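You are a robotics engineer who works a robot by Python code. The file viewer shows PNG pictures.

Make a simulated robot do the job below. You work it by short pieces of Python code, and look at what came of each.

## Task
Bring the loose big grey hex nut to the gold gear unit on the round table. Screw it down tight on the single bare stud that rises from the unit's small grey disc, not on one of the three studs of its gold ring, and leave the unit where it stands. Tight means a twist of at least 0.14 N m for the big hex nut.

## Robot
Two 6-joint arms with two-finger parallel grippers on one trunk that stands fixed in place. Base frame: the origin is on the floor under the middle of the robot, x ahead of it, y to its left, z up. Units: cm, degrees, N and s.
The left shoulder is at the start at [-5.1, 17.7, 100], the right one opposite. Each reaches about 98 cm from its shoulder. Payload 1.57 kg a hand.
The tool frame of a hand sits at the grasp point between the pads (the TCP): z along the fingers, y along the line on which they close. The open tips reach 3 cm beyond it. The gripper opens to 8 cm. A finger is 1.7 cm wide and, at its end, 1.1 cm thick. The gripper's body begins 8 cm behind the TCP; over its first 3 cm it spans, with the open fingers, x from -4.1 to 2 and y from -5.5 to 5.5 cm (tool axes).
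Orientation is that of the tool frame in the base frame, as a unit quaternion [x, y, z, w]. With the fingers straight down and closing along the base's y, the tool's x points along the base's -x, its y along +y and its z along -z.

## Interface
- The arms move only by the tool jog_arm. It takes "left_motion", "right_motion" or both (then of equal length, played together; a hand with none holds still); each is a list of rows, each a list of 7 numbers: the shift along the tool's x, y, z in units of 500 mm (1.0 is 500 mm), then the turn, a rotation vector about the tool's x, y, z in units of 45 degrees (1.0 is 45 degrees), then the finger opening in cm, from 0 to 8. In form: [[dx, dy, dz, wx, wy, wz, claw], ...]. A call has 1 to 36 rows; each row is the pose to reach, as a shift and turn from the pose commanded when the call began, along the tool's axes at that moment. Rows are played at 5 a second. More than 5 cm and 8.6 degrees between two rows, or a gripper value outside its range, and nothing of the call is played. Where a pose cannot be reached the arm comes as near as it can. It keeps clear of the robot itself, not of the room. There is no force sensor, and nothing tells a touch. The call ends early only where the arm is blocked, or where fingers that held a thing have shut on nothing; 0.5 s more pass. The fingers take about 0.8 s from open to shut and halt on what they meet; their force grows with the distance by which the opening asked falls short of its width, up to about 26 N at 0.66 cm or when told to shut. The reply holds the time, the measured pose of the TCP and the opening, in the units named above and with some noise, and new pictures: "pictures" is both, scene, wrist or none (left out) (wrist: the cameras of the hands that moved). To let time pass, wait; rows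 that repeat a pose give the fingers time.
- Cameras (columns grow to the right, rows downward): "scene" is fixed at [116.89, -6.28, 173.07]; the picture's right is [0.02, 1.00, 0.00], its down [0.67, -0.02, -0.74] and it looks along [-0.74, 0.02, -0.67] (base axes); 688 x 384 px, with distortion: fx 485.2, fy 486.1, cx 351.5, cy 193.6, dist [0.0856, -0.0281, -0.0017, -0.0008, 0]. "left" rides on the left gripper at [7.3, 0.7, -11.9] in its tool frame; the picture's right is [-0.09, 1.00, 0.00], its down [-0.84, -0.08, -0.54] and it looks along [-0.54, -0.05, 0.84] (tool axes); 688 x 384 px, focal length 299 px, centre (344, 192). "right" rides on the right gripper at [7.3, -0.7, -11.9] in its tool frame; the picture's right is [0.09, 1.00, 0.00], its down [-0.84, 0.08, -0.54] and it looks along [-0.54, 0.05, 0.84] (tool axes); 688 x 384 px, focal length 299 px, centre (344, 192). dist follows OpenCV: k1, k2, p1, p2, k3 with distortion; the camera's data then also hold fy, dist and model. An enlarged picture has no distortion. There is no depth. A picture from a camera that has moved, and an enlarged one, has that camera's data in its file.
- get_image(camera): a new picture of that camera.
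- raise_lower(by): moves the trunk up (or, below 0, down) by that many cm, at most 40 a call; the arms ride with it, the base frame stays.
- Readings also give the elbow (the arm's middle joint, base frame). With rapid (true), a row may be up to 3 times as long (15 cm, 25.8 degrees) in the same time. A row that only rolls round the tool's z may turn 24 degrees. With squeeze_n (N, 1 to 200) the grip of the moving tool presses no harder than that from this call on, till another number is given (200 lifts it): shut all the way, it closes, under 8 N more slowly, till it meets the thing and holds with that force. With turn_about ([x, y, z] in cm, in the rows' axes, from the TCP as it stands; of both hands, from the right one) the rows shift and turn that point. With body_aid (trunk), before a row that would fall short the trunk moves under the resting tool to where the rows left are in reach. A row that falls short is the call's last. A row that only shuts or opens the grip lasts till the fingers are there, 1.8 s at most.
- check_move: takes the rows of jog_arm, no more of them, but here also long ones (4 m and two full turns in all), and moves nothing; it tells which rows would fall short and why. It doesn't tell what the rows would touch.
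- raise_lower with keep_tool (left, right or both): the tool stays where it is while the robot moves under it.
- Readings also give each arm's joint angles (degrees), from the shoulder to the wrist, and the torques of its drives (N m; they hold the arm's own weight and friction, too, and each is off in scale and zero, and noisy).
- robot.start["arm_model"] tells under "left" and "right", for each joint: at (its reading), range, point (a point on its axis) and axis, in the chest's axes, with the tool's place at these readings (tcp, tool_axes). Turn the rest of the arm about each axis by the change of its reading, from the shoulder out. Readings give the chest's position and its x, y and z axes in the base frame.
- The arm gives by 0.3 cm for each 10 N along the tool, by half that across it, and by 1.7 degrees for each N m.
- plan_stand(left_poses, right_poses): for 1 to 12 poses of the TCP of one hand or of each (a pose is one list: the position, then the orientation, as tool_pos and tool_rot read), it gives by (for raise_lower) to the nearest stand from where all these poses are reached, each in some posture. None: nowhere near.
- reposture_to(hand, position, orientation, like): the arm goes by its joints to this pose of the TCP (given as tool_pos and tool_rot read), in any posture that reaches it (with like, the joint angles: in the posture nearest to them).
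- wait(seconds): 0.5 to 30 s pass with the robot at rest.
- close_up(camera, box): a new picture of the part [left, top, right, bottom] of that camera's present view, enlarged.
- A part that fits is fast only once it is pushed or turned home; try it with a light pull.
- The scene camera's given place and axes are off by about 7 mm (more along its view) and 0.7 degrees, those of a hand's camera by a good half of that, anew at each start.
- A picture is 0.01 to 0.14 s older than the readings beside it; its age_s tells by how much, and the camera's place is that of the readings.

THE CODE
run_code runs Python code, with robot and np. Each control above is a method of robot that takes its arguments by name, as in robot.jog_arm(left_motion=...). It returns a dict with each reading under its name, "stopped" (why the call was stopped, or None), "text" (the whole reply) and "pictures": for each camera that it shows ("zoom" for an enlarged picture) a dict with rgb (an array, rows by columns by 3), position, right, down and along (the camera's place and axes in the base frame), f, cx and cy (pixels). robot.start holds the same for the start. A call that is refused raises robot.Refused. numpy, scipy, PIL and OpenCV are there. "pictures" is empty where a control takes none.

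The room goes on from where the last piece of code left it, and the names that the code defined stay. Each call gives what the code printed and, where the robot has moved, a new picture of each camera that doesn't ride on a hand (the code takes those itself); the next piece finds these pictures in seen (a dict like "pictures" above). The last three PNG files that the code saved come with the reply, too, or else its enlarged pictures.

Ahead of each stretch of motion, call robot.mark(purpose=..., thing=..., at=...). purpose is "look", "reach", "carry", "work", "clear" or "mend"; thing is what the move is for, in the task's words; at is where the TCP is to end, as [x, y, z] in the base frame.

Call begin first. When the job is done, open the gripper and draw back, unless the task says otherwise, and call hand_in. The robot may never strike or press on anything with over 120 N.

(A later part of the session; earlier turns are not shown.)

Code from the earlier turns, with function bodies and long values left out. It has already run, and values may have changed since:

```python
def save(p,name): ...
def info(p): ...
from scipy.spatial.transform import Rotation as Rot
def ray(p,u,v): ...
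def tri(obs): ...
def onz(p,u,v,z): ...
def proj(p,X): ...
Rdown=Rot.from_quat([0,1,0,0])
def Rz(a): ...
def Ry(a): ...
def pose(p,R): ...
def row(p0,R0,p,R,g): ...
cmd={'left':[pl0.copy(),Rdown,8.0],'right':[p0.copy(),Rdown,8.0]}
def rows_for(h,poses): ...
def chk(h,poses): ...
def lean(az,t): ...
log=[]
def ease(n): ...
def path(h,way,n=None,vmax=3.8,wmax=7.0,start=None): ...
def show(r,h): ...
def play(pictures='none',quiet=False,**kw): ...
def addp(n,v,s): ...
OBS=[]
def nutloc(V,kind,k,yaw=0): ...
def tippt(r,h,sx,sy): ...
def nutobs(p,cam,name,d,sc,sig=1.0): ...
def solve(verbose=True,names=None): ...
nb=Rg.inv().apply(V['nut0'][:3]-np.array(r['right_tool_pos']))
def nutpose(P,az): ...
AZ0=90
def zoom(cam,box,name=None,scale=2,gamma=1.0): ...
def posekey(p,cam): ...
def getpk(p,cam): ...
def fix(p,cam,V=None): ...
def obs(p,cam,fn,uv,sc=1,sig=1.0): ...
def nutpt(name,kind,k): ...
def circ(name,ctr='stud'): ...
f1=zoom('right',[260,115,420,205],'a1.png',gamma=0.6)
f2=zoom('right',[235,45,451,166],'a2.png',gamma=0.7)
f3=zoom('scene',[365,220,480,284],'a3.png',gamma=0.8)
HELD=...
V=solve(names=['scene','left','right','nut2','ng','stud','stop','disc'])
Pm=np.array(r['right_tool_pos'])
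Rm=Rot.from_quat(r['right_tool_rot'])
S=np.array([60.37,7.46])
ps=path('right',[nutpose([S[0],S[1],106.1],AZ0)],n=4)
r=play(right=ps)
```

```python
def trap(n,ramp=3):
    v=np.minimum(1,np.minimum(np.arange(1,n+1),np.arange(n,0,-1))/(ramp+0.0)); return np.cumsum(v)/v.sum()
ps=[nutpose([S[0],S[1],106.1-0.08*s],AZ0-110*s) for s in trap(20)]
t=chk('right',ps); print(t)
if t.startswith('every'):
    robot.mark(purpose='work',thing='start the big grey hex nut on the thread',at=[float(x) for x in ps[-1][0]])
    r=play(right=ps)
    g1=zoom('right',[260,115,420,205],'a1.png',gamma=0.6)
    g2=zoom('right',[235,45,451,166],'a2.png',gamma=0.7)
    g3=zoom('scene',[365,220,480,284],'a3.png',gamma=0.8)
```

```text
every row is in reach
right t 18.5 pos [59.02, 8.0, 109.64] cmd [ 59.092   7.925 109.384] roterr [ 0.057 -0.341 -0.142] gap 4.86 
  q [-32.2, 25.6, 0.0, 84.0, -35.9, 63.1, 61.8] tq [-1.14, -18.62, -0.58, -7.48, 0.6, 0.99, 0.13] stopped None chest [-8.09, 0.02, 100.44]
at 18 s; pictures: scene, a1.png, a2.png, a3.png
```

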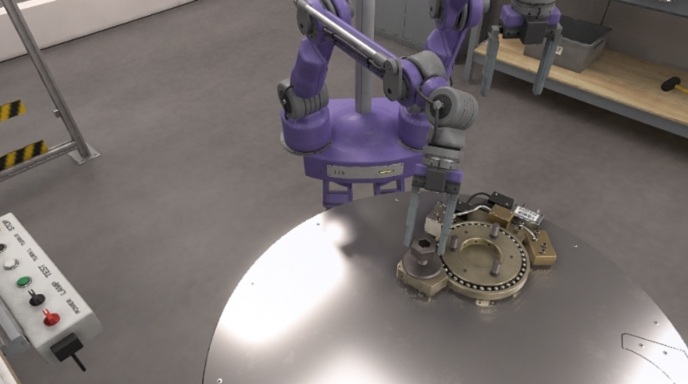

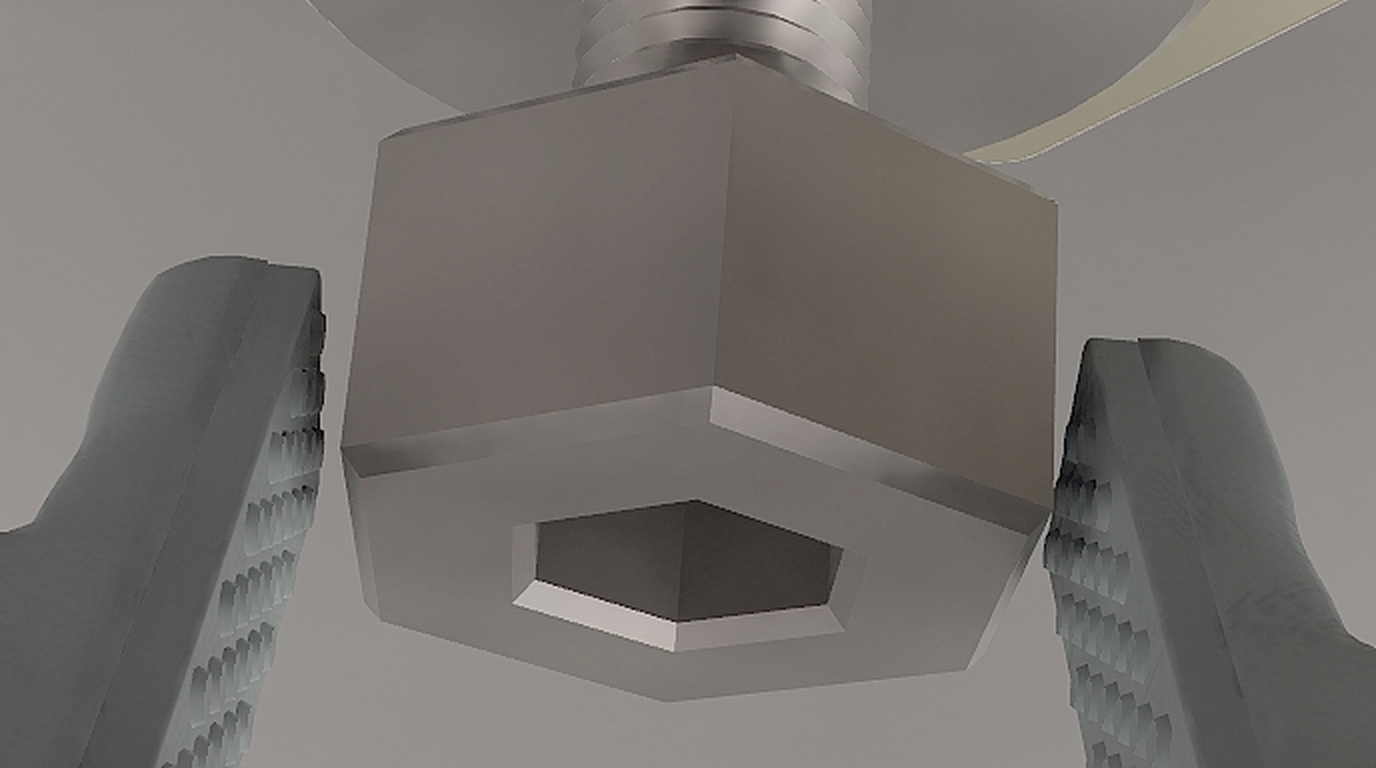

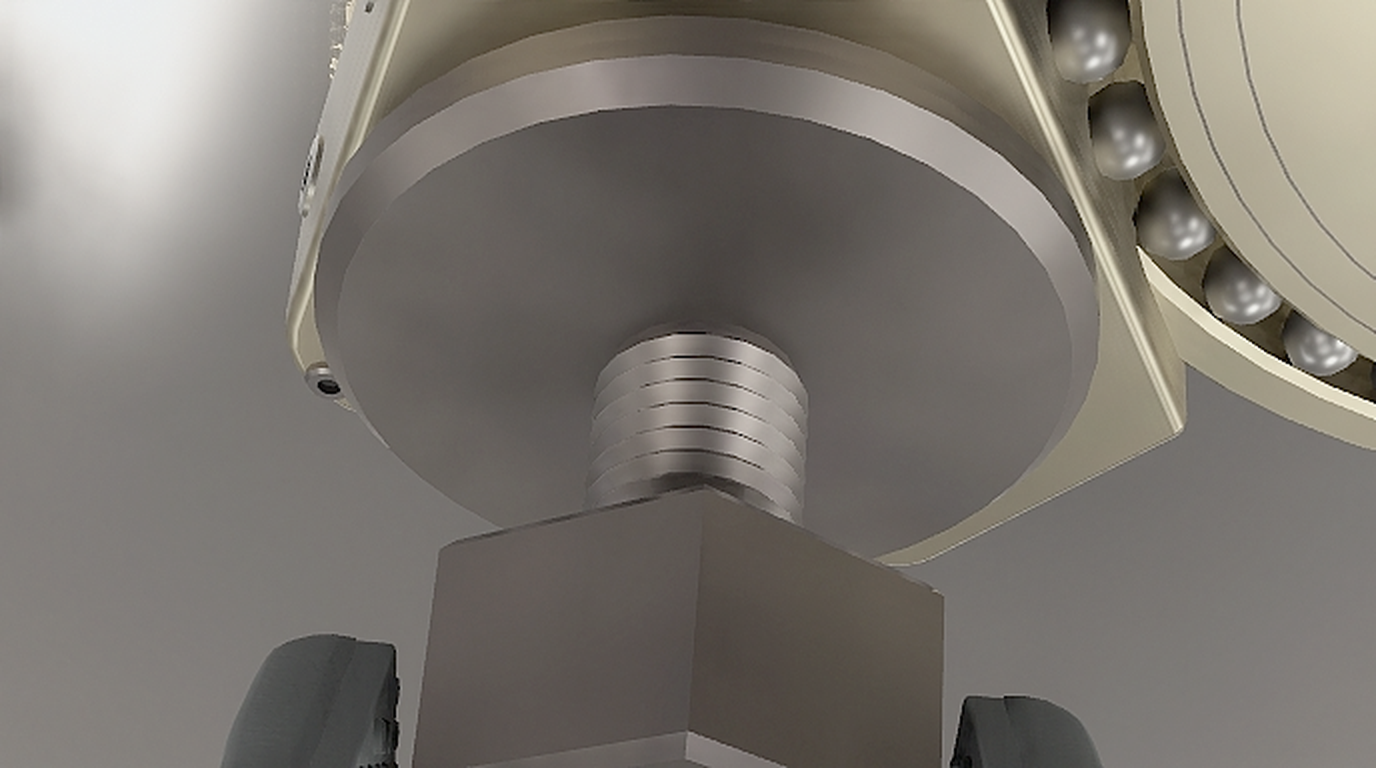

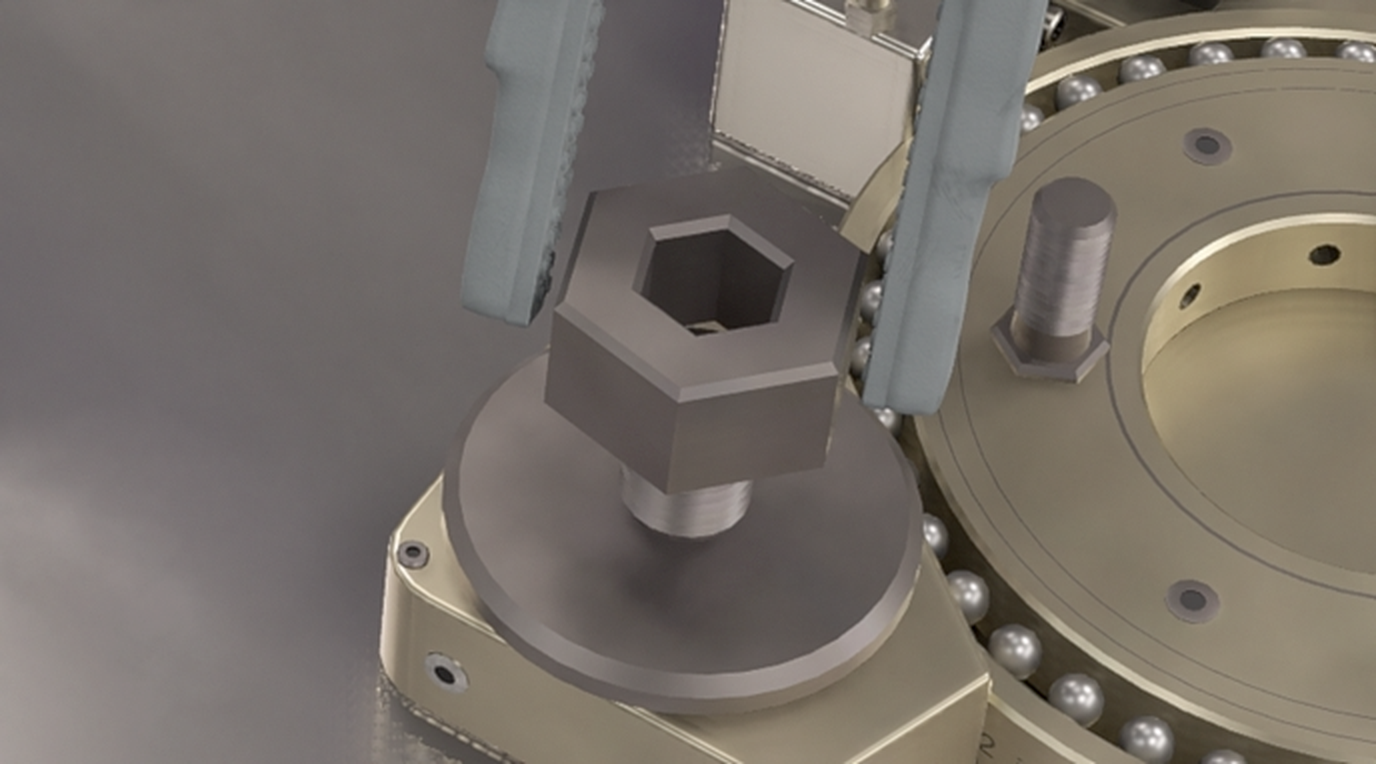

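```python
addp('nut3',[60.35,7.4,106.3,-20,0,0],[2,2,2,5,1,1])
nutobs(g1,'right','nut3',dict(t3=(710,421),t2=(1028,535),t1=(968,668),t5=(381,621),t4=(360,477),t0=(667,702),s3=(713,385),s2=(1052,509),s4=(342,447),l3=(735,61),l2=(1057,205),l4=(380,142),i3=(697,499),i0=(674,652),i5=(512,603),j0=(677,621),j1=(827,603),j5=(535,579)),2,1.2)
nutobs(g3,'scene','nut3',dict(s0=(679,402),t0=(682,388),s1=(838,375),s5=(553,310),t5=(563,301),s4=(590,193),l0=(668,492),l1=(824,465),l5=(545,400),i3=(729,214),i2=(794,263),i4=(650,228),i5=(632,289),i0=(698,338)),2,1.3)
for uv in [(349,262),(410,185),(520,127),(680,105),(810,119),(940,172),(1035,250),(1073,360),(1052,443),(990,510),(900,553),(470,514),(400,460)]: obs(g2,'right',circ('disc'),uv,2,1.5)
V=solve(names=['right','nut3','stud','stop','disc'])
ps=path('right',[nutpose([S[0]-0.02,S[1],106.5],-20)],n=3)
robot.mark(purpose='work',thing='try the started big grey hex nut with a light pull',at=[float(x) for x in ps[-1][0]])
r=play(right=ps)
h2=zoom('right',[235,45,451,166],'a2.png',gamma=0.7)
h3=zoom('scene',[365,220,480,284],'a3.png',gamma=0.8)
```

```text
right [ 0.225 -0.04  -0.634  0.144 -0.161 -0.316] +- [0.045 0.066 0.056 0.095 0.114 0.087]
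stud [60.296  7.461] +- [0.039 0.037]
stop [106.338   1.015] +- [0.08  0.008]
disc [103.599   3.452] +- [0.082 0.01 ]
nut3 [ 60.284   7.462 106.284 -19.579   0.046   0.197] +- [0.041 0.037 0.079 0.188 0.178 0.203]
rms 0.5894146606364667 worst [(139, 1.9), (135, 1.7), (101, 1.6), (140, 1.6), (143, 1.6), (147, 1.4)]
right t 19.3 pos [59.03, 8.0, 109.65] cmd [ 59.072   7.925 109.864] roterr [-0.019 -0.073 -0.138] gap 4.86 
  q [-32.1, 25.7, 0.0, 83.7, -35.6, 63.3, 61.7] tq [-1.22, -20.77, -0.48, -10.24, -0.92, -0.82, -0.03] stopped None chest [-8.05, 0.01, 100.43]
at 19 s; pictures: scene, a2.png, a3.png
```

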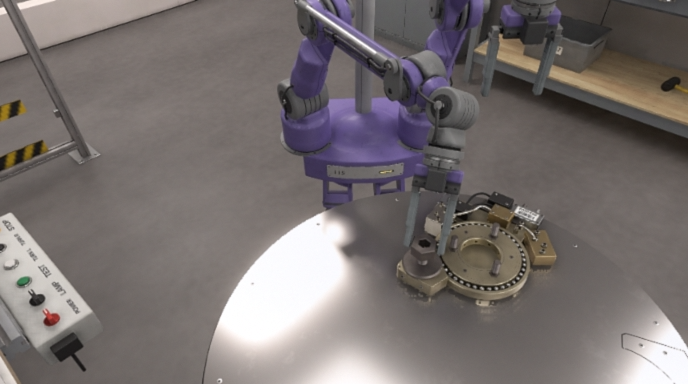

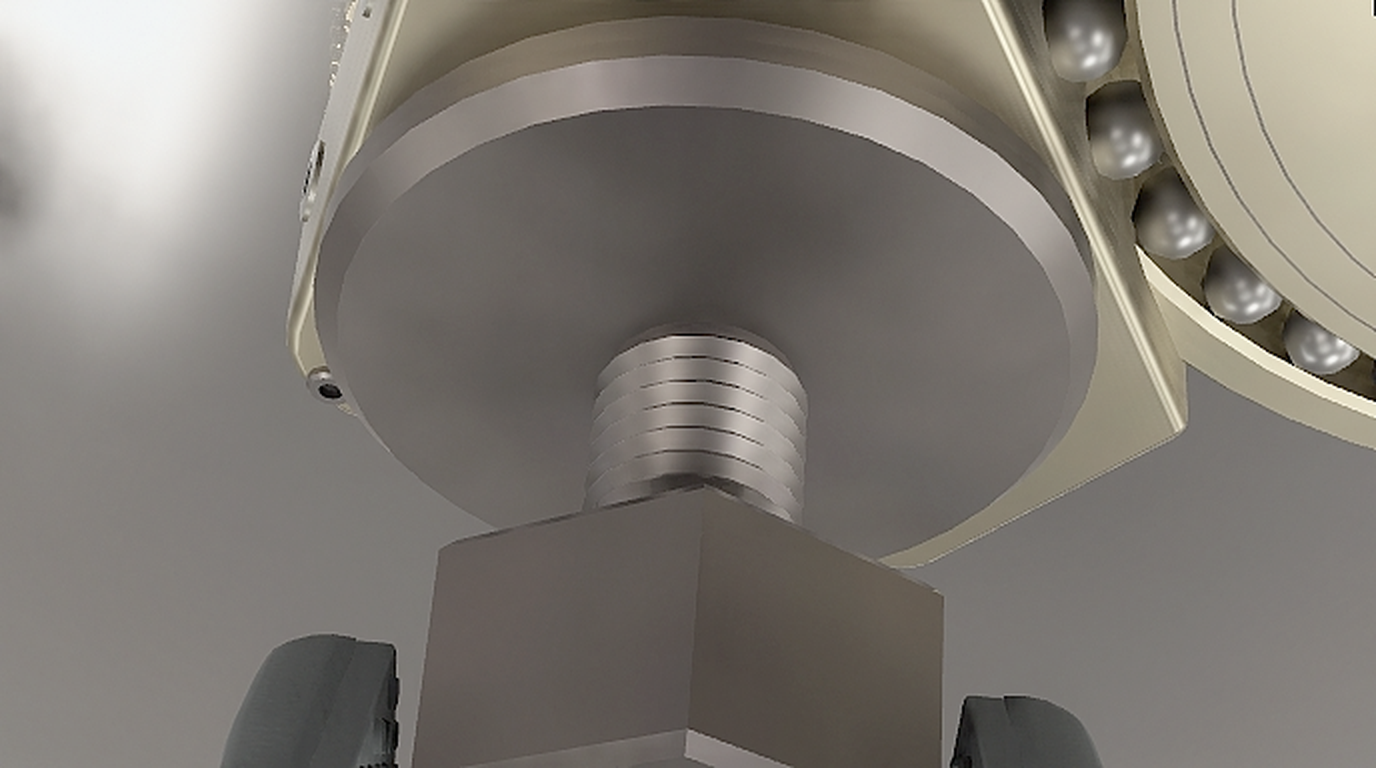

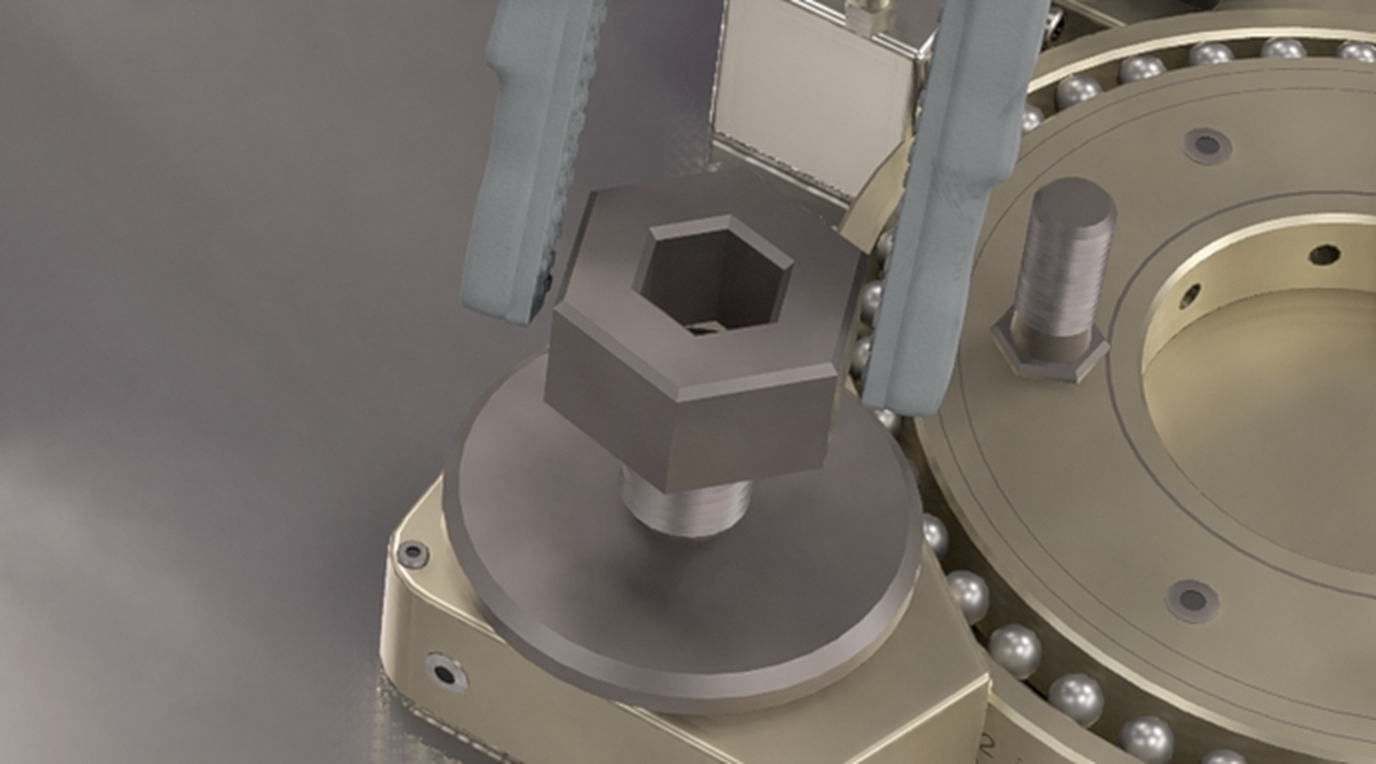

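```python
P_,R_,_=nutpose([S[0]-0.04,S[1]+0.04,106.3],-20); a_=R_.apply([0,0,1])
ps=[(P_,R_,6.6),(P_,R_,6.6)]+path('right',[(P_-4.5*a_+[0,0,0.5],R_,6.6),([51,-2,120],lean(-12,28),6.6),([44,-17,123],lean(0,18),6.6)],start=(P_,R_,6.6))
t=chk('right',ps); print(len(ps),t)
if t.startswith('every'):
    robot.mark(purpose='clear',thing='big grey hex nut, started on the stud',at=[44,-17,123])
    r=play(right=ps)
C=np.array([60.30,7.46])
def up(yaw,z,g,d=(0,0)): return (np.array([C[0]+d[0],C[1]+d[1],z]),Rz(yaw)*Rdown,g)
Y0=160.3
u=np.array([np.cos(np.radians(Y0)),np.sin(np.radians(Y0))])
pp=path('left',[up(0,117,6.6,4.5*u),up(0,112.3,6.6,1.6*u)],n=22)
ps=[(p[0],Rz(Y0*s)*Rdown,p[2]) for p,s in zip(pp,np.r_[trap(21),1])]
print(chk('left',ps+[up(Y0,109.8,6.6)]+[up(y,109.7,6.6) for y in np.linspace(Y0,-170,9)[1:]]))
h3=zoom('scene',[365,220,480,284],'a3.png',gamma=0.8)
```

```text
17 every row is in reach
right t 23.2 pos [43.79, -17.08, 122.97] cmd [ 44. -17. 123.] roterr [-0.209 -0.19   0.149] gap 6.55 
  q [-0.9, -3.5, 0.0, 61.7, -0.3, 64.0, 1.1] tq [0.55, -10.64, -0.89, -8.28, 0.06, -0.34, -0.04] stopped None chest [-8.09, 0.01, 100.44]
every row is in reach
at 23 s; pictures: scene, a3.png
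```

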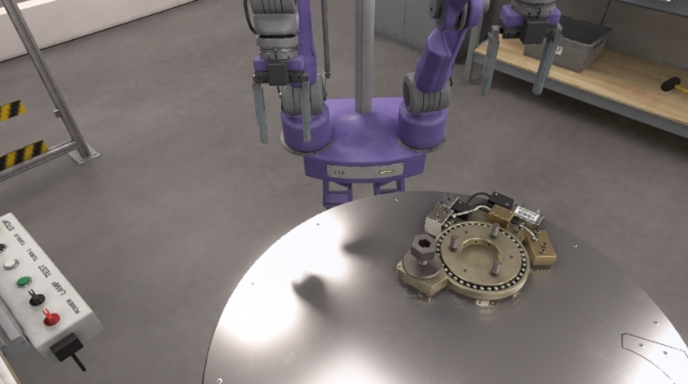

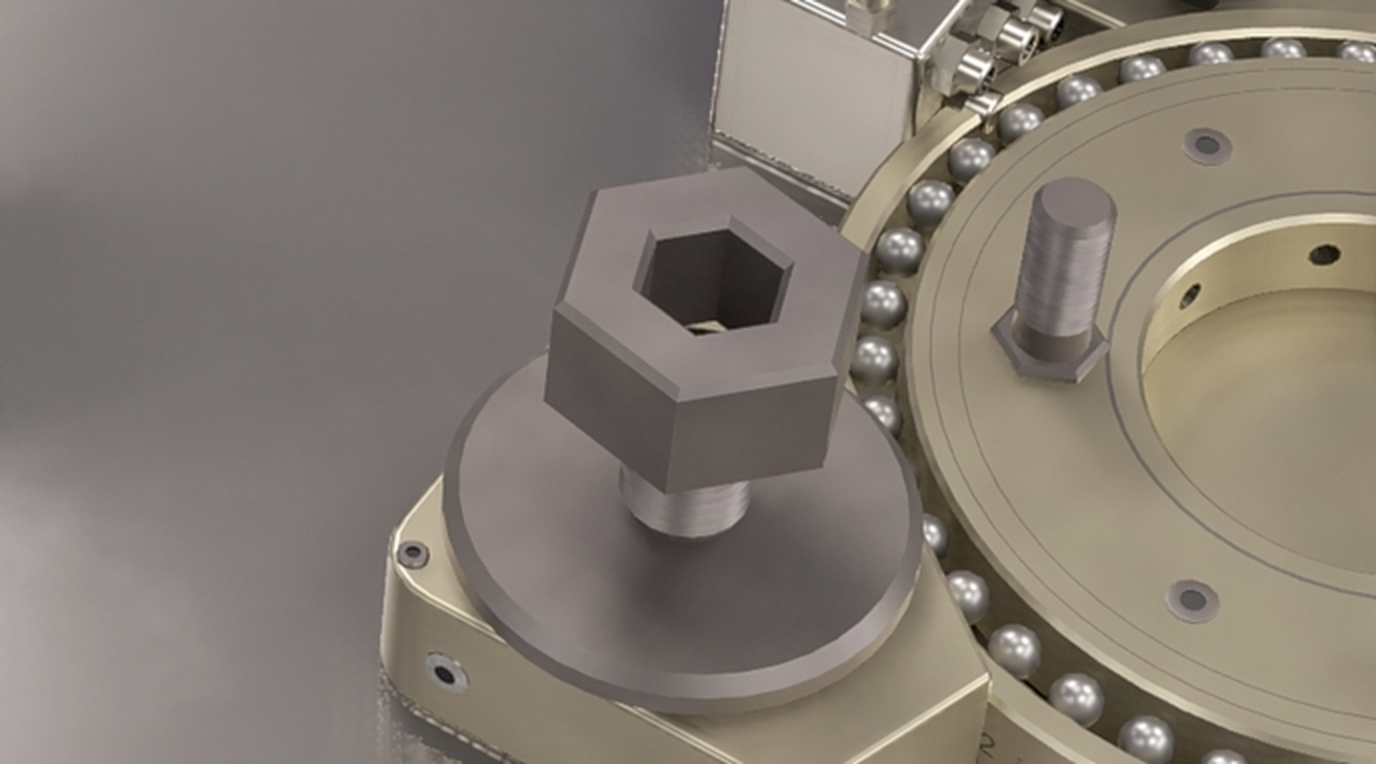

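```python
Y0=159.8
pp=path('left',[up(0,117,6.6,4.5*u),up(0,112.3,6.6,1.6*u)],n=22)
ps=[(p[0],Rz(Y0*s)*Rdown,p[2]) for p,s in zip(pp,np.r_[trap(21),1])]
robot.mark(purpose='reach',thing='big grey hex nut on the stud',at=[C[0],C[1],109.7])
r=play(left=ps)
L1=robot.get_image(camera='left')['pictures']['left']; save(L1,'a1.png')
i2=zoom('left',[245,75,445,187],'a2.png',gamma=0.7)
i3=zoom('scene',[365,205,500,280],'a3.png',gamma=0.8)
```

```text
left t 28.0 pos [58.82, 7.96, 112.24] cmd [ 58.794   7.999 112.3  ] roterr [-0.113  0.02  -0.051] gap 6.51 
  q [-9.3, 41.3, 0.0, 58.0, -1.3, 82.3, 169.3] tq [-1.67, -19.91, -1.19, -12.29, 0.03, 0.04, 0.02] stopped None chest [-8.1, 0.01, 100.44]
at 28 s; pictures: scene, a1.png, a2.png, a3.png
```

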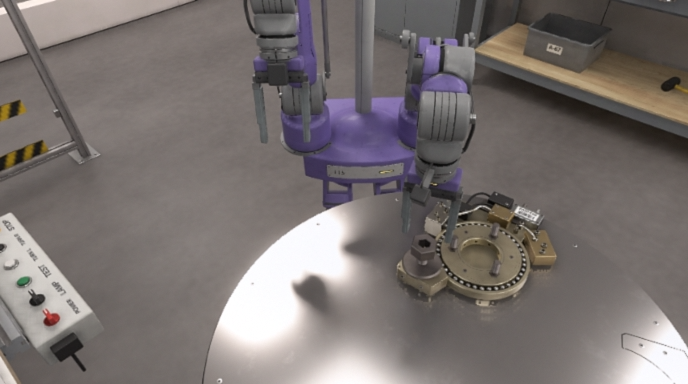

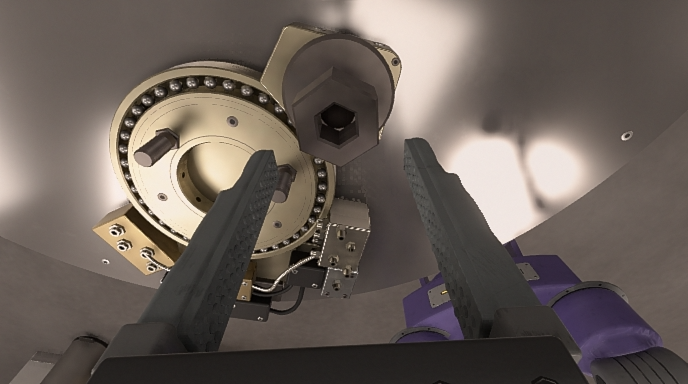

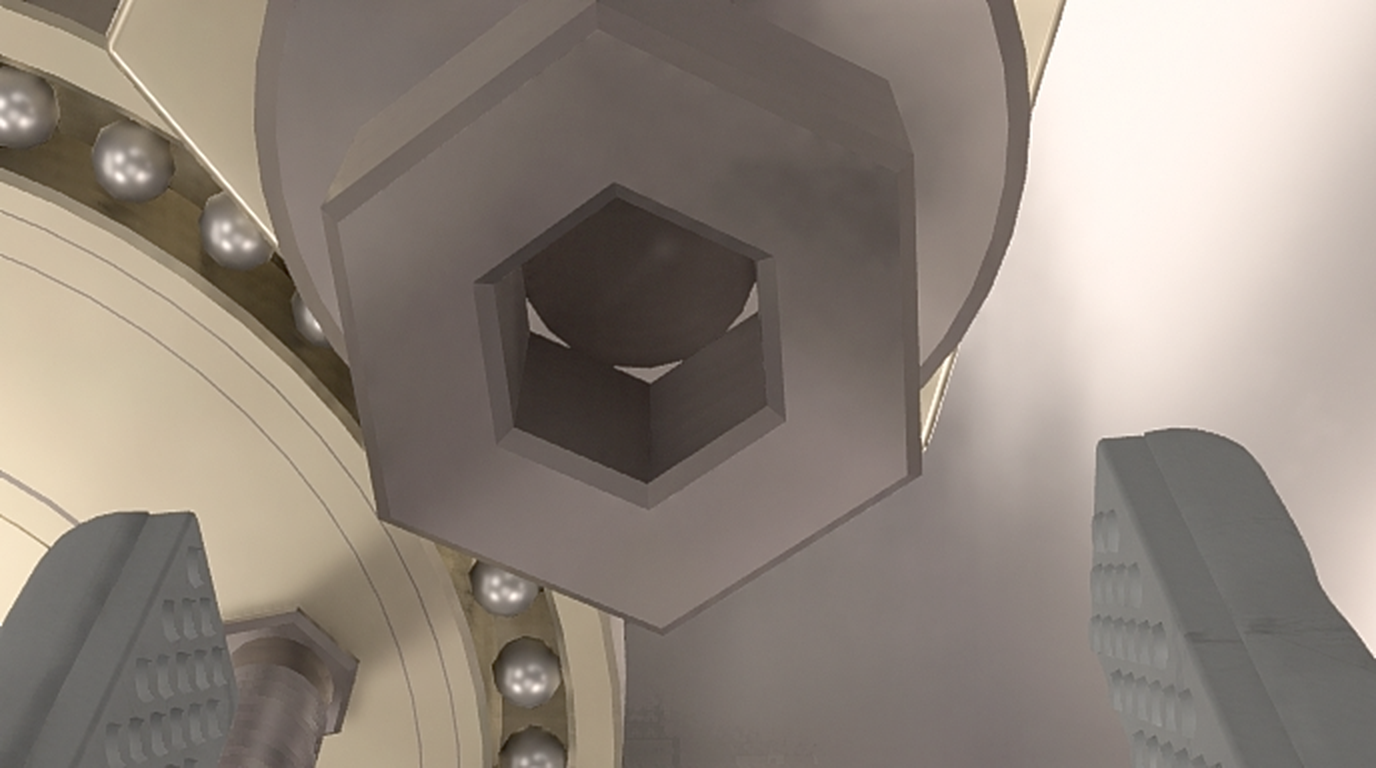

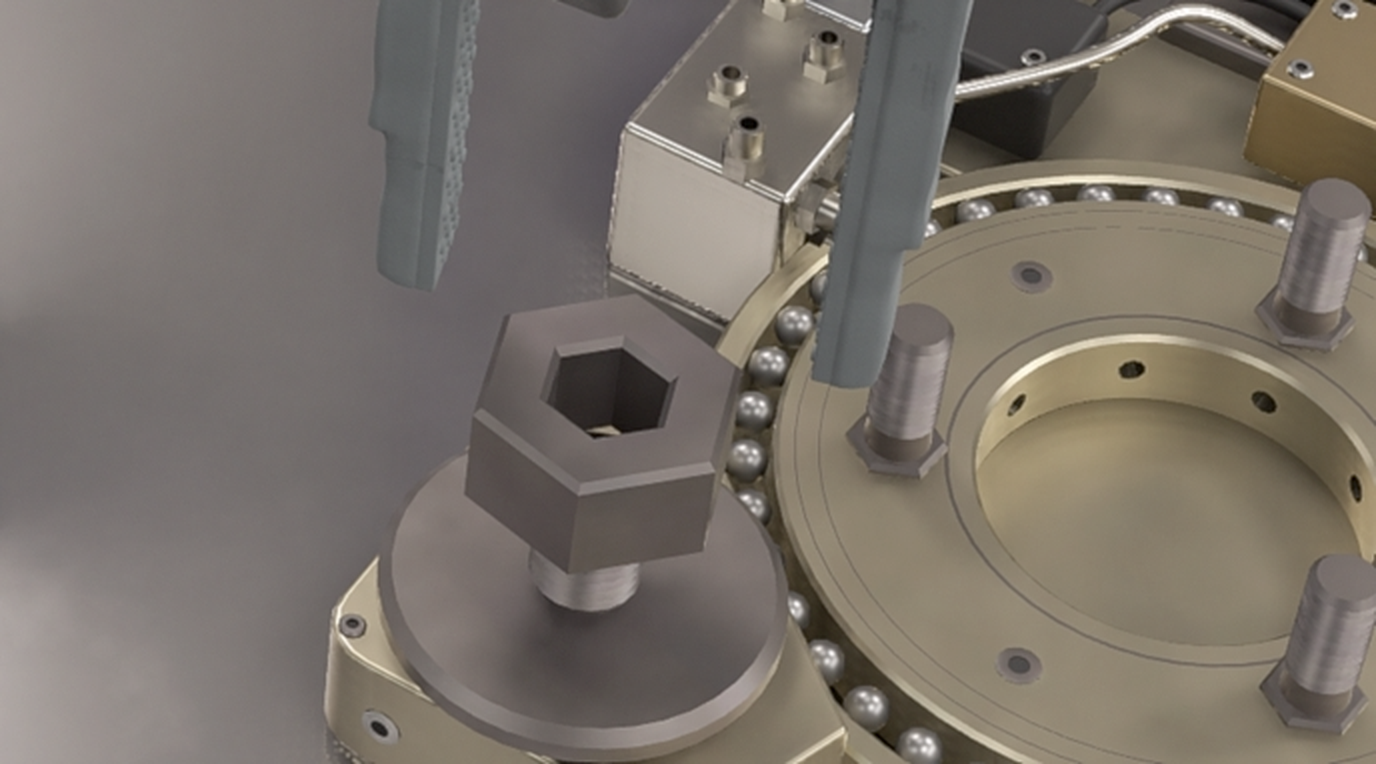

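```python
addp('nut4',[60.3,7.46,106.3,-20],[2,2,2,5])
nutobs(i2,'left','nut4',dict(t0=(598,29),s1=(321,207),t1=(337,222),s5=(913,154),t5=(898,174),s4=(922,474),s3=(662,635),s2=(377,519),i0=(614,182),i1=(474,283),i2=(497,443),i3=(648,509),i4=(786,419),i5=(773,258),j3=(648,483),j2=(514,426),j4=(767,404),j0=(617,196)),2,1.2)
nutobs(i3,'scene','nut4',dict(s0=(578,495),t0=(581,483),s1=(714,473),s5=(473,416),s4=(505,316),l0=(568,573),l1=(702,552),l5=(466,494),i3=(624,336),i2=(678,377),i4=(556,347),i5=(540,399),i0=(595,440)),2,1.3)
for sx,sy,uv in [(1,-1,(194,512)),(1,1,(1098,440))]: obs(i2,'left',tippt(r,'left',sx,sy),uv,2,3)
for sx,sy,uv in [(1,-1,(433,291)),(1,1,(812,380))]: obs(i3,'scene',tippt(r,'left',sx,sy),uv,2,2.5)
for k,uv in dict(s3=(232.5,121.5),s2=(162.5,197.5),s1=(276.5,225),C=(143,159)).items(): obs(L1,'left',(lambda k:(lambda V:V[k]))(k),uv,1,1.2)
V=solve(names=['left','right','nut4','stud','stop','disc','tip','A',i2['pk']])
```

```text
left [ 0.113 -0.246  0.93  -0.351  0.36  -0.276] +- [0.072 0.091 0.106 0.174 0.151 0.138]
right [ 0.231 -0.023 -0.646  0.148 -0.146 -0.329] +- [0.044 0.065 0.051 0.094 0.11  0.084]
tip [0.819 0.053 2.862] +- [0.02  0.017 0.076]
A [ 56.423  13.906 105.829] +- [0.053 0.043 0.091]
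stud [60.262  7.458] +- [0.031 0.024]
stop [106.364   1.014] +- [0.075 0.007]
disc [103.624   3.451] +- [0.076 0.009]
nut4 [ 60.236   7.464 106.282 -19.997] +- [0.047 0.025 0.097 0.194]
pn7 [ 0.006 -0.044  0.006  0.075  0.006  0.002] +- [0.046 0.051 0.049 0.116 0.109 0.109]
rms 6.27871630696609 worst [(302, 77.8), (301, 77.1), (100, 1.9), (139, 1.9), (135, 1.8), (140, 1.6)]
at 28 s; pictures: none, as the robot has not moved
```

```python
del OBS[301:303]
for sx,sy,uv in [(1,1,(433,291)),(1,-1,(812,380))]: obs(i3,'scene',tippt(r,'left',sx,sy),uv,2,2.5)
V=solve(names=['left','right','nut4','stud','stop','disc','tip','A',i2['pk']])
C=(V['nut4'][:2]+V['stud'])/2; print(C)
assert np.linalg.norm(C-[60.27,7.46])<0.15
ZG=109.62
ps=path('left',[up(Y0,111.0,6.3,0.45*u),up(Y0,ZG,5.8)],n=5)+[up(Y0,ZG,0)]
t=chk('left',ps); print(t)
if t.startswith('every'):
    r=play(left=ps)
    j2=zoom('left',[245,95,445,207],'a2.png',gamma=0.7)
    j3=zoom('scene',[365,220,480,284],'a3.png',gamma=0.8)
```

```text
left [ 0.096 -0.243  0.885 -0.346  0.404 -0.28 ] +- [0.072 0.091 0.104 0.174 0.151 0.137]
right [ 0.231 -0.024 -0.664  0.146 -0.145 -0.329] +- [0.044 0.064 0.051 0.094 0.11  0.084]
tip [0.821 0.074 2.881] +- [0.02  0.016 0.074]
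A [ 56.413  13.905 105.833] +- [0.052 0.042 0.089]
stud [60.255  7.455] +- [0.03  0.023]
stop [106.366   1.015] +- [0.074 0.007]
disc [103.625   3.454] +- [0.075 0.009]
nut4 [ 60.252   7.455 106.31  -19.964] +- [0.047 0.024 0.095 0.193]
pn7 [ 0.01  -0.044  0.005  0.07   0.021 -0.004] +- [0.046 0.051 0.049 0.115 0.109 0.109]
rms 0.5774168664366007 worst [(139, 1.8), (135, 1.8), (140, 1.6), (101, 1.6), (68, 1.5), (143, 1.5)]
[60.253  7.455]
every row is in reach
left t 29.9 pos [60.27, 7.46, 109.55] cmd [ 60.253   7.455 109.62 ] roterr [-0.     0.    -0.051] gap 4.86 
  q [-9.6, 43.5, 0.0, 61.2, -1.4, 82.3, 169.5] tq [-2.97, -20.36, -1.39, -12.38, 0.64, -0.01, 0.0] stopped None chest [-8.09, 0.03, 100.44]
at 30 s; pictures: scene, a2.png, a3.png
```

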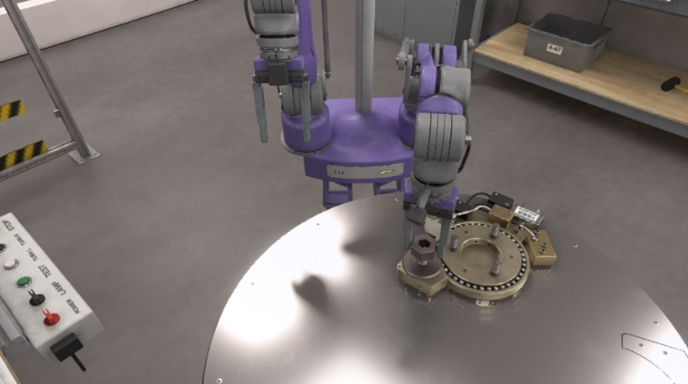

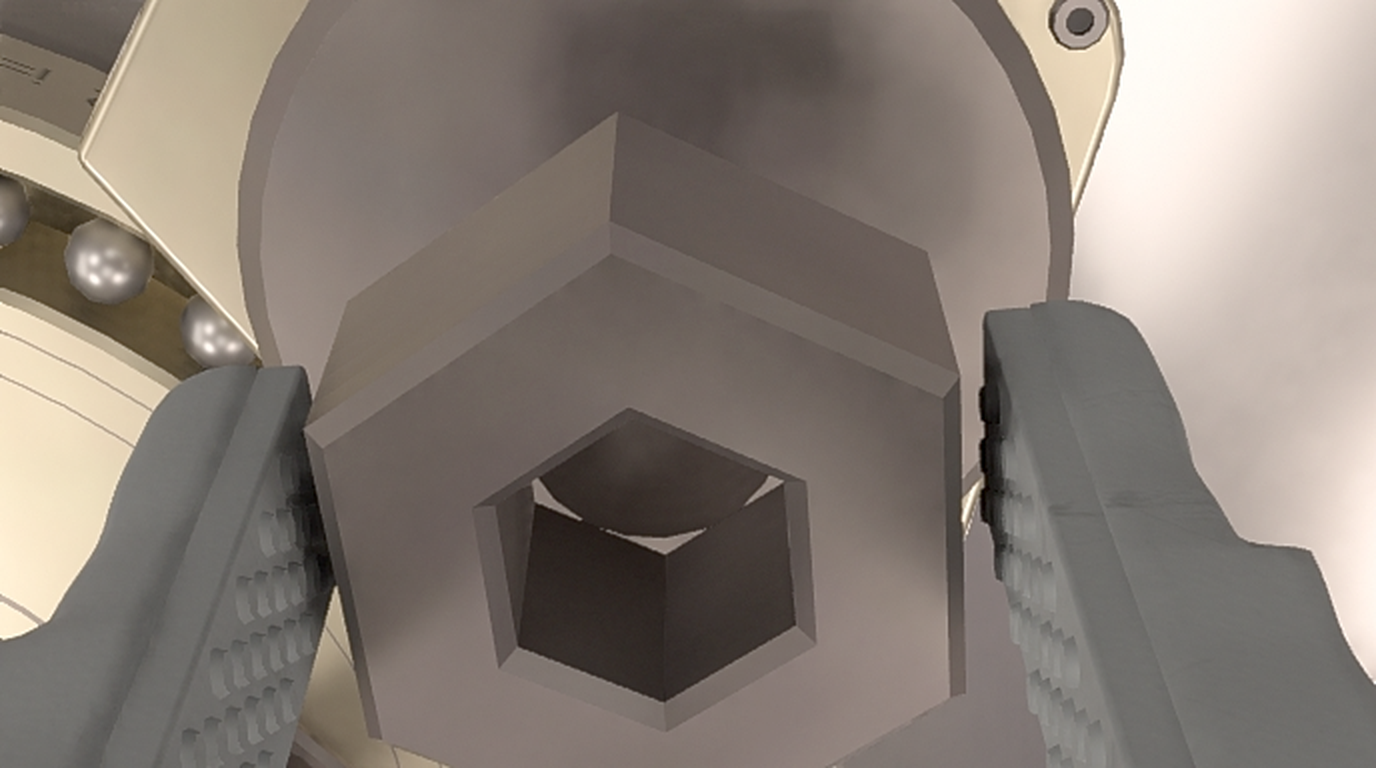

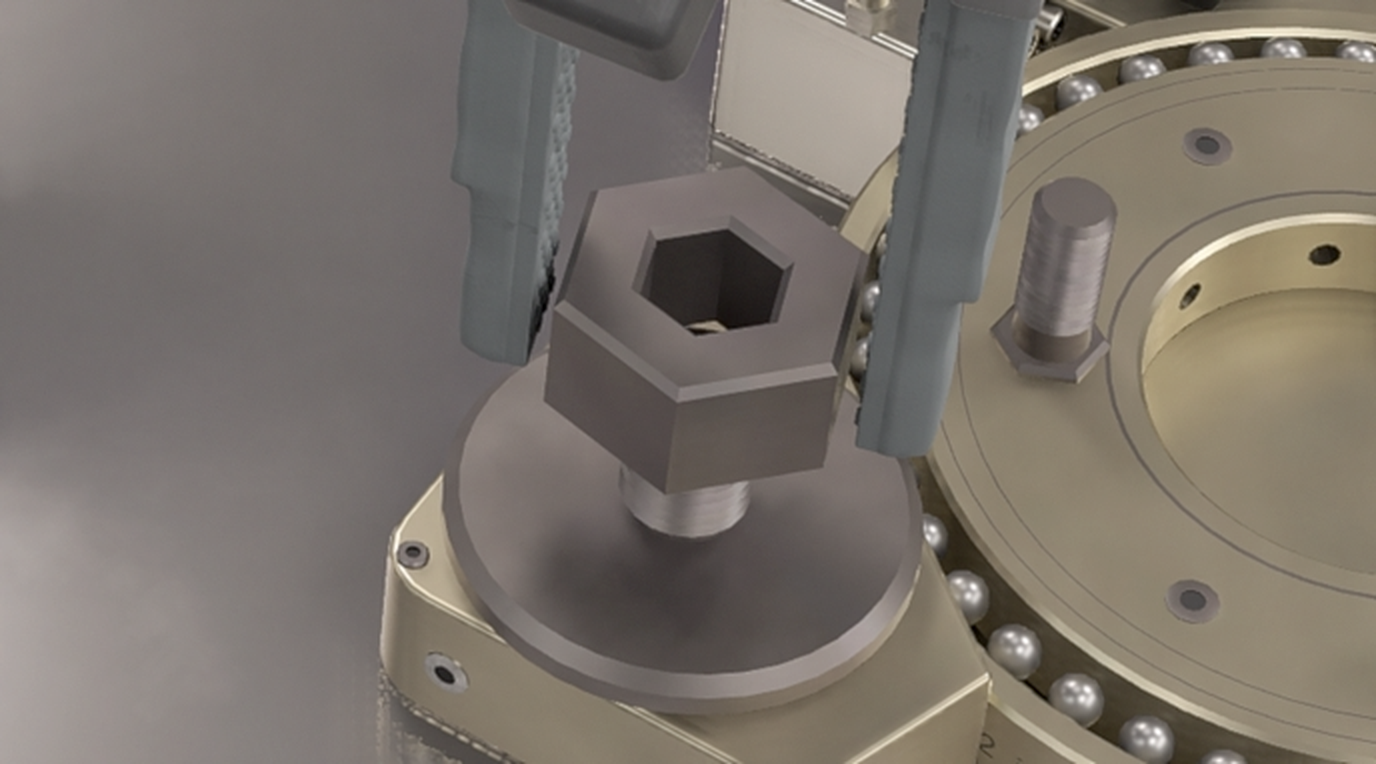

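```python
st={'yaw':Y0,'z':ZG}
def spin(seq,quiet=False,**kw):
    """seq: list of (yaw,z,gap) absolute, on the stud's axis"""
    rows=[[0,0,float((st['z']-z)/50),0,0,float((st['yaw']-y)/45),float(g)] for y,z,g in seq]
    r=robot.jog_arm(left_motion=rows,**kw)
    st['yaw'],st['z']=seq[-1][0],seq[-1][1]
    cmd['left']=list(up(st['yaw'],st['z'],seq[-1][2]))
    if not quiet or r['stopped']: show(r,'left')
    if r['stopped']: print(r['text'])
    log.append(r); return r
def ramp(total,step=23.5):
    n=int(np.ceil(abs(total)/step))+1; return trap(max(n,2),2)
PITCH=0.25
def stroke_rows(ang,step=23.5): return [(st['yaw']-ang*s,st['z']-PITCH*ang/360*s,0) for s in ramp(ang,step)]
robot.mark(purpose='work',thing='screw the big grey hex nut down the stud',at=[C[0],C[1],107.0])
try:
    r=spin(stroke_rows(320,20))
    j2=zoom('left',[245,95,445,207],'a2.png',gamma=0.7)
    j3=zoom('scene',[365,220,480,284],'a3.png',gamma=0.8)
except robot.Refused as e: print('refused',e)
```

```text
left t 33.7 pos [60.23, 7.37, 109.29] cmd [ 60.253   7.455 109.398] roterr [ 0.113  0.02  -0.123] gap 4.86 
  q [-9.6, 43.1, 0.0, 62.0, -1.3, 82.3, -150.4] tq [-1.79, -20.23, -1.25, -13.07, 0.05, 0.08, 0.0] stopped None chest [-8.09, 0.0, 100.44]
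at 34 s; pictures: scene, a2.png, a3.png
```

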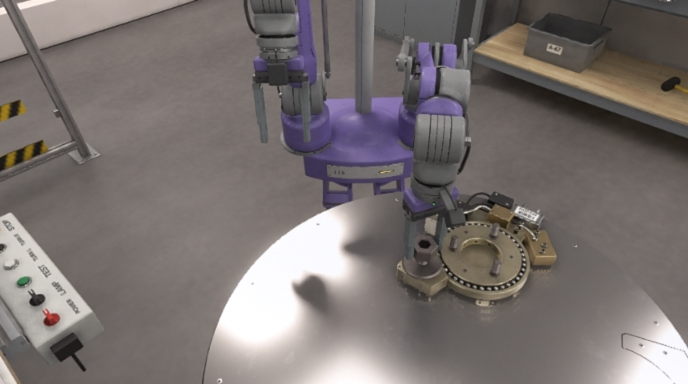

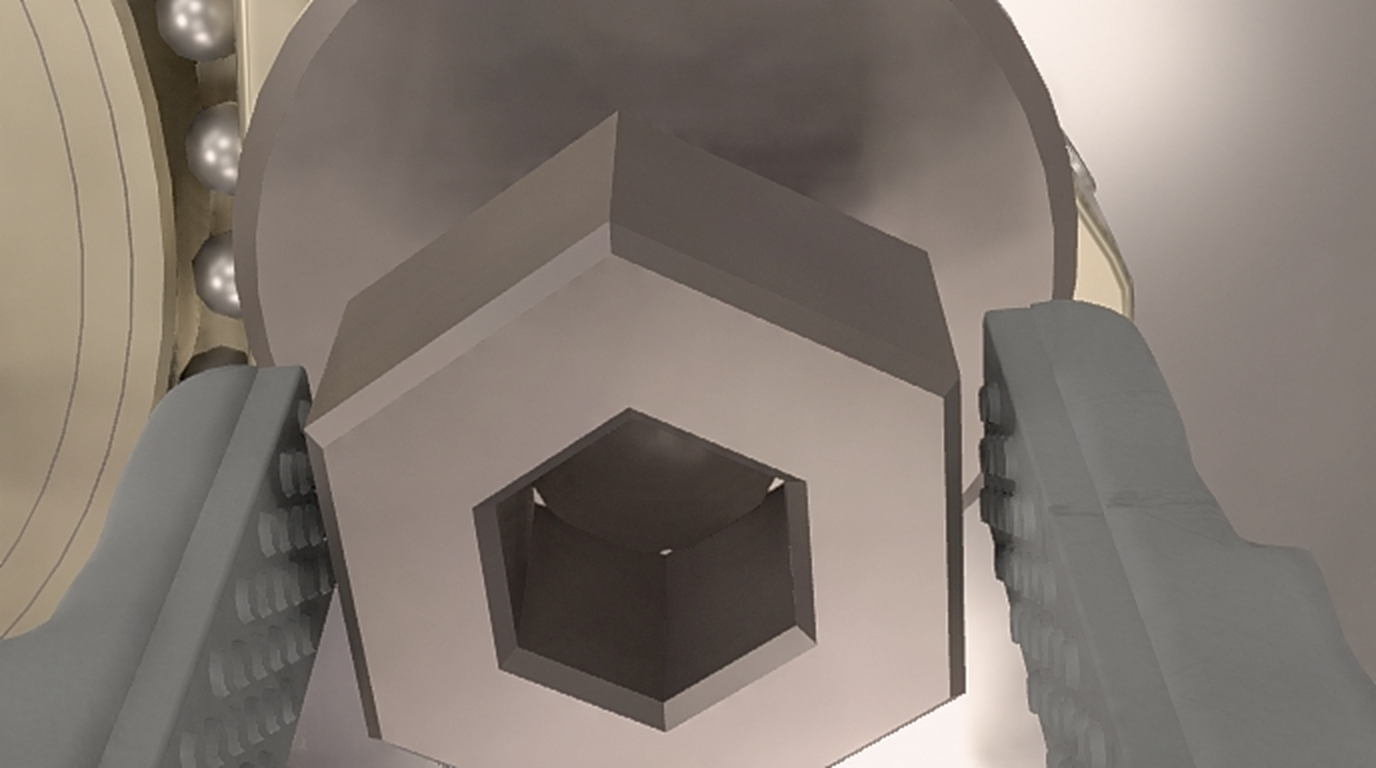

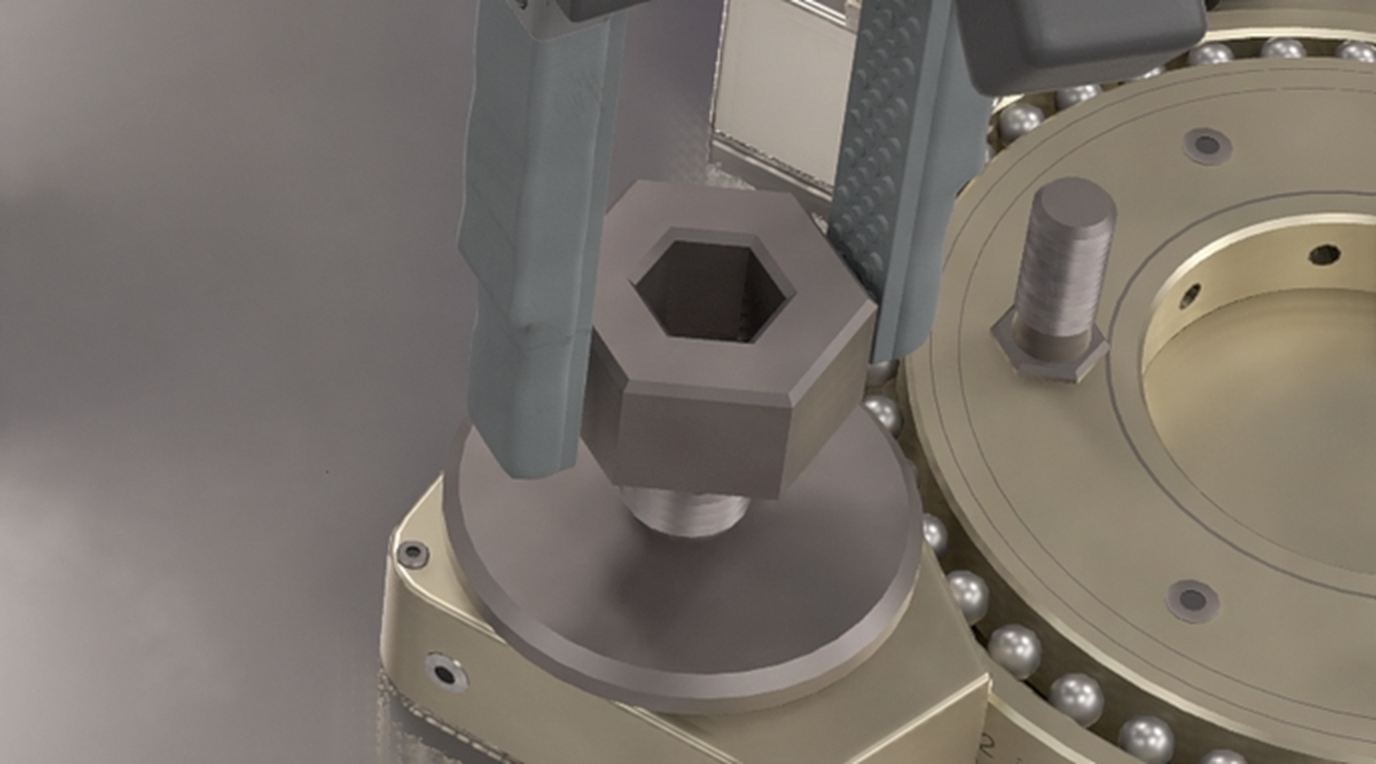

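```python
def cycle_rows(back=300,fwd=300,dz=0):
    y,z=st['yaw'],st['z']
    seq=[(y,z,6.4)]+[(y+back*s,z+dz*s,6.4) for s in ramp(back)]+[(y+back,z+dz,0)]
    return seq+[(y+back-fwd*s,z+dz-PITCH*fwd/360*s,0) for s in ramp(fwd)]
import cv2
for i in range(3):
    r=spin(cycle_rows())
    if r['stopped'] or abs(r['left_joint torques'][6])>0.15 or abs(r['left_tool_pos'][2]-st['z'])>0.25: break
j2=zoom('left',[245,95,445,207],'a2.png',gamma=0.7)
j3=zoom('scene',[365,220,480,284],'a3.png',gamma=0.8)
R3=robot.get_image(camera='right')['pictures']['right']; save(R3,'a1.png')
```

```text
left t 41.5 pos [60.3, 7.45, 109.02] cmd [ 60.253   7.455 109.189] roterr [ 0.133 -0.093 -0.01 ] gap 4.86 
  q [-9.6, 43.1, 0.0, 62.4, -1.3, 82.4, -150.6] tq [-2.93, -19.74, -1.11, -12.35, 0.67, 0.04, 0.06] stopped None chest [-8.09, 0.03, 100.44]
left t 49.0 pos [60.31, 7.37, 108.92] cmd [ 60.253   7.455 108.981] roterr [ 0.039 -0.226  0.348] gap 4.86 
  q [-9.6, 42.8, 0.0, 63.0, -1.3, 82.5, -150.9] tq [-2.87, -20.67, -1.11, -12.53, 0.75, 0.73, 0.03] stopped None chest [-8.05, 0.02, 100.45]
left t 56.4 pos [60.41, 7.46, 108.74] cmd [ 60.253   7.455 108.773] roterr [0.093 0.133 0.216] gap 4.86 
  q [-9.7, 42.0, 0.0, 64.2, -1.5, 82.3, -150.6] tq [-3.19, -20.2, -1.27, -12.49, 0.68, 0.05, 0.04] stopped None chest [-8.09, 0.03, 100.44]
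at 56 s; pictures: scene, a2.png, a3.png, a1.png
```

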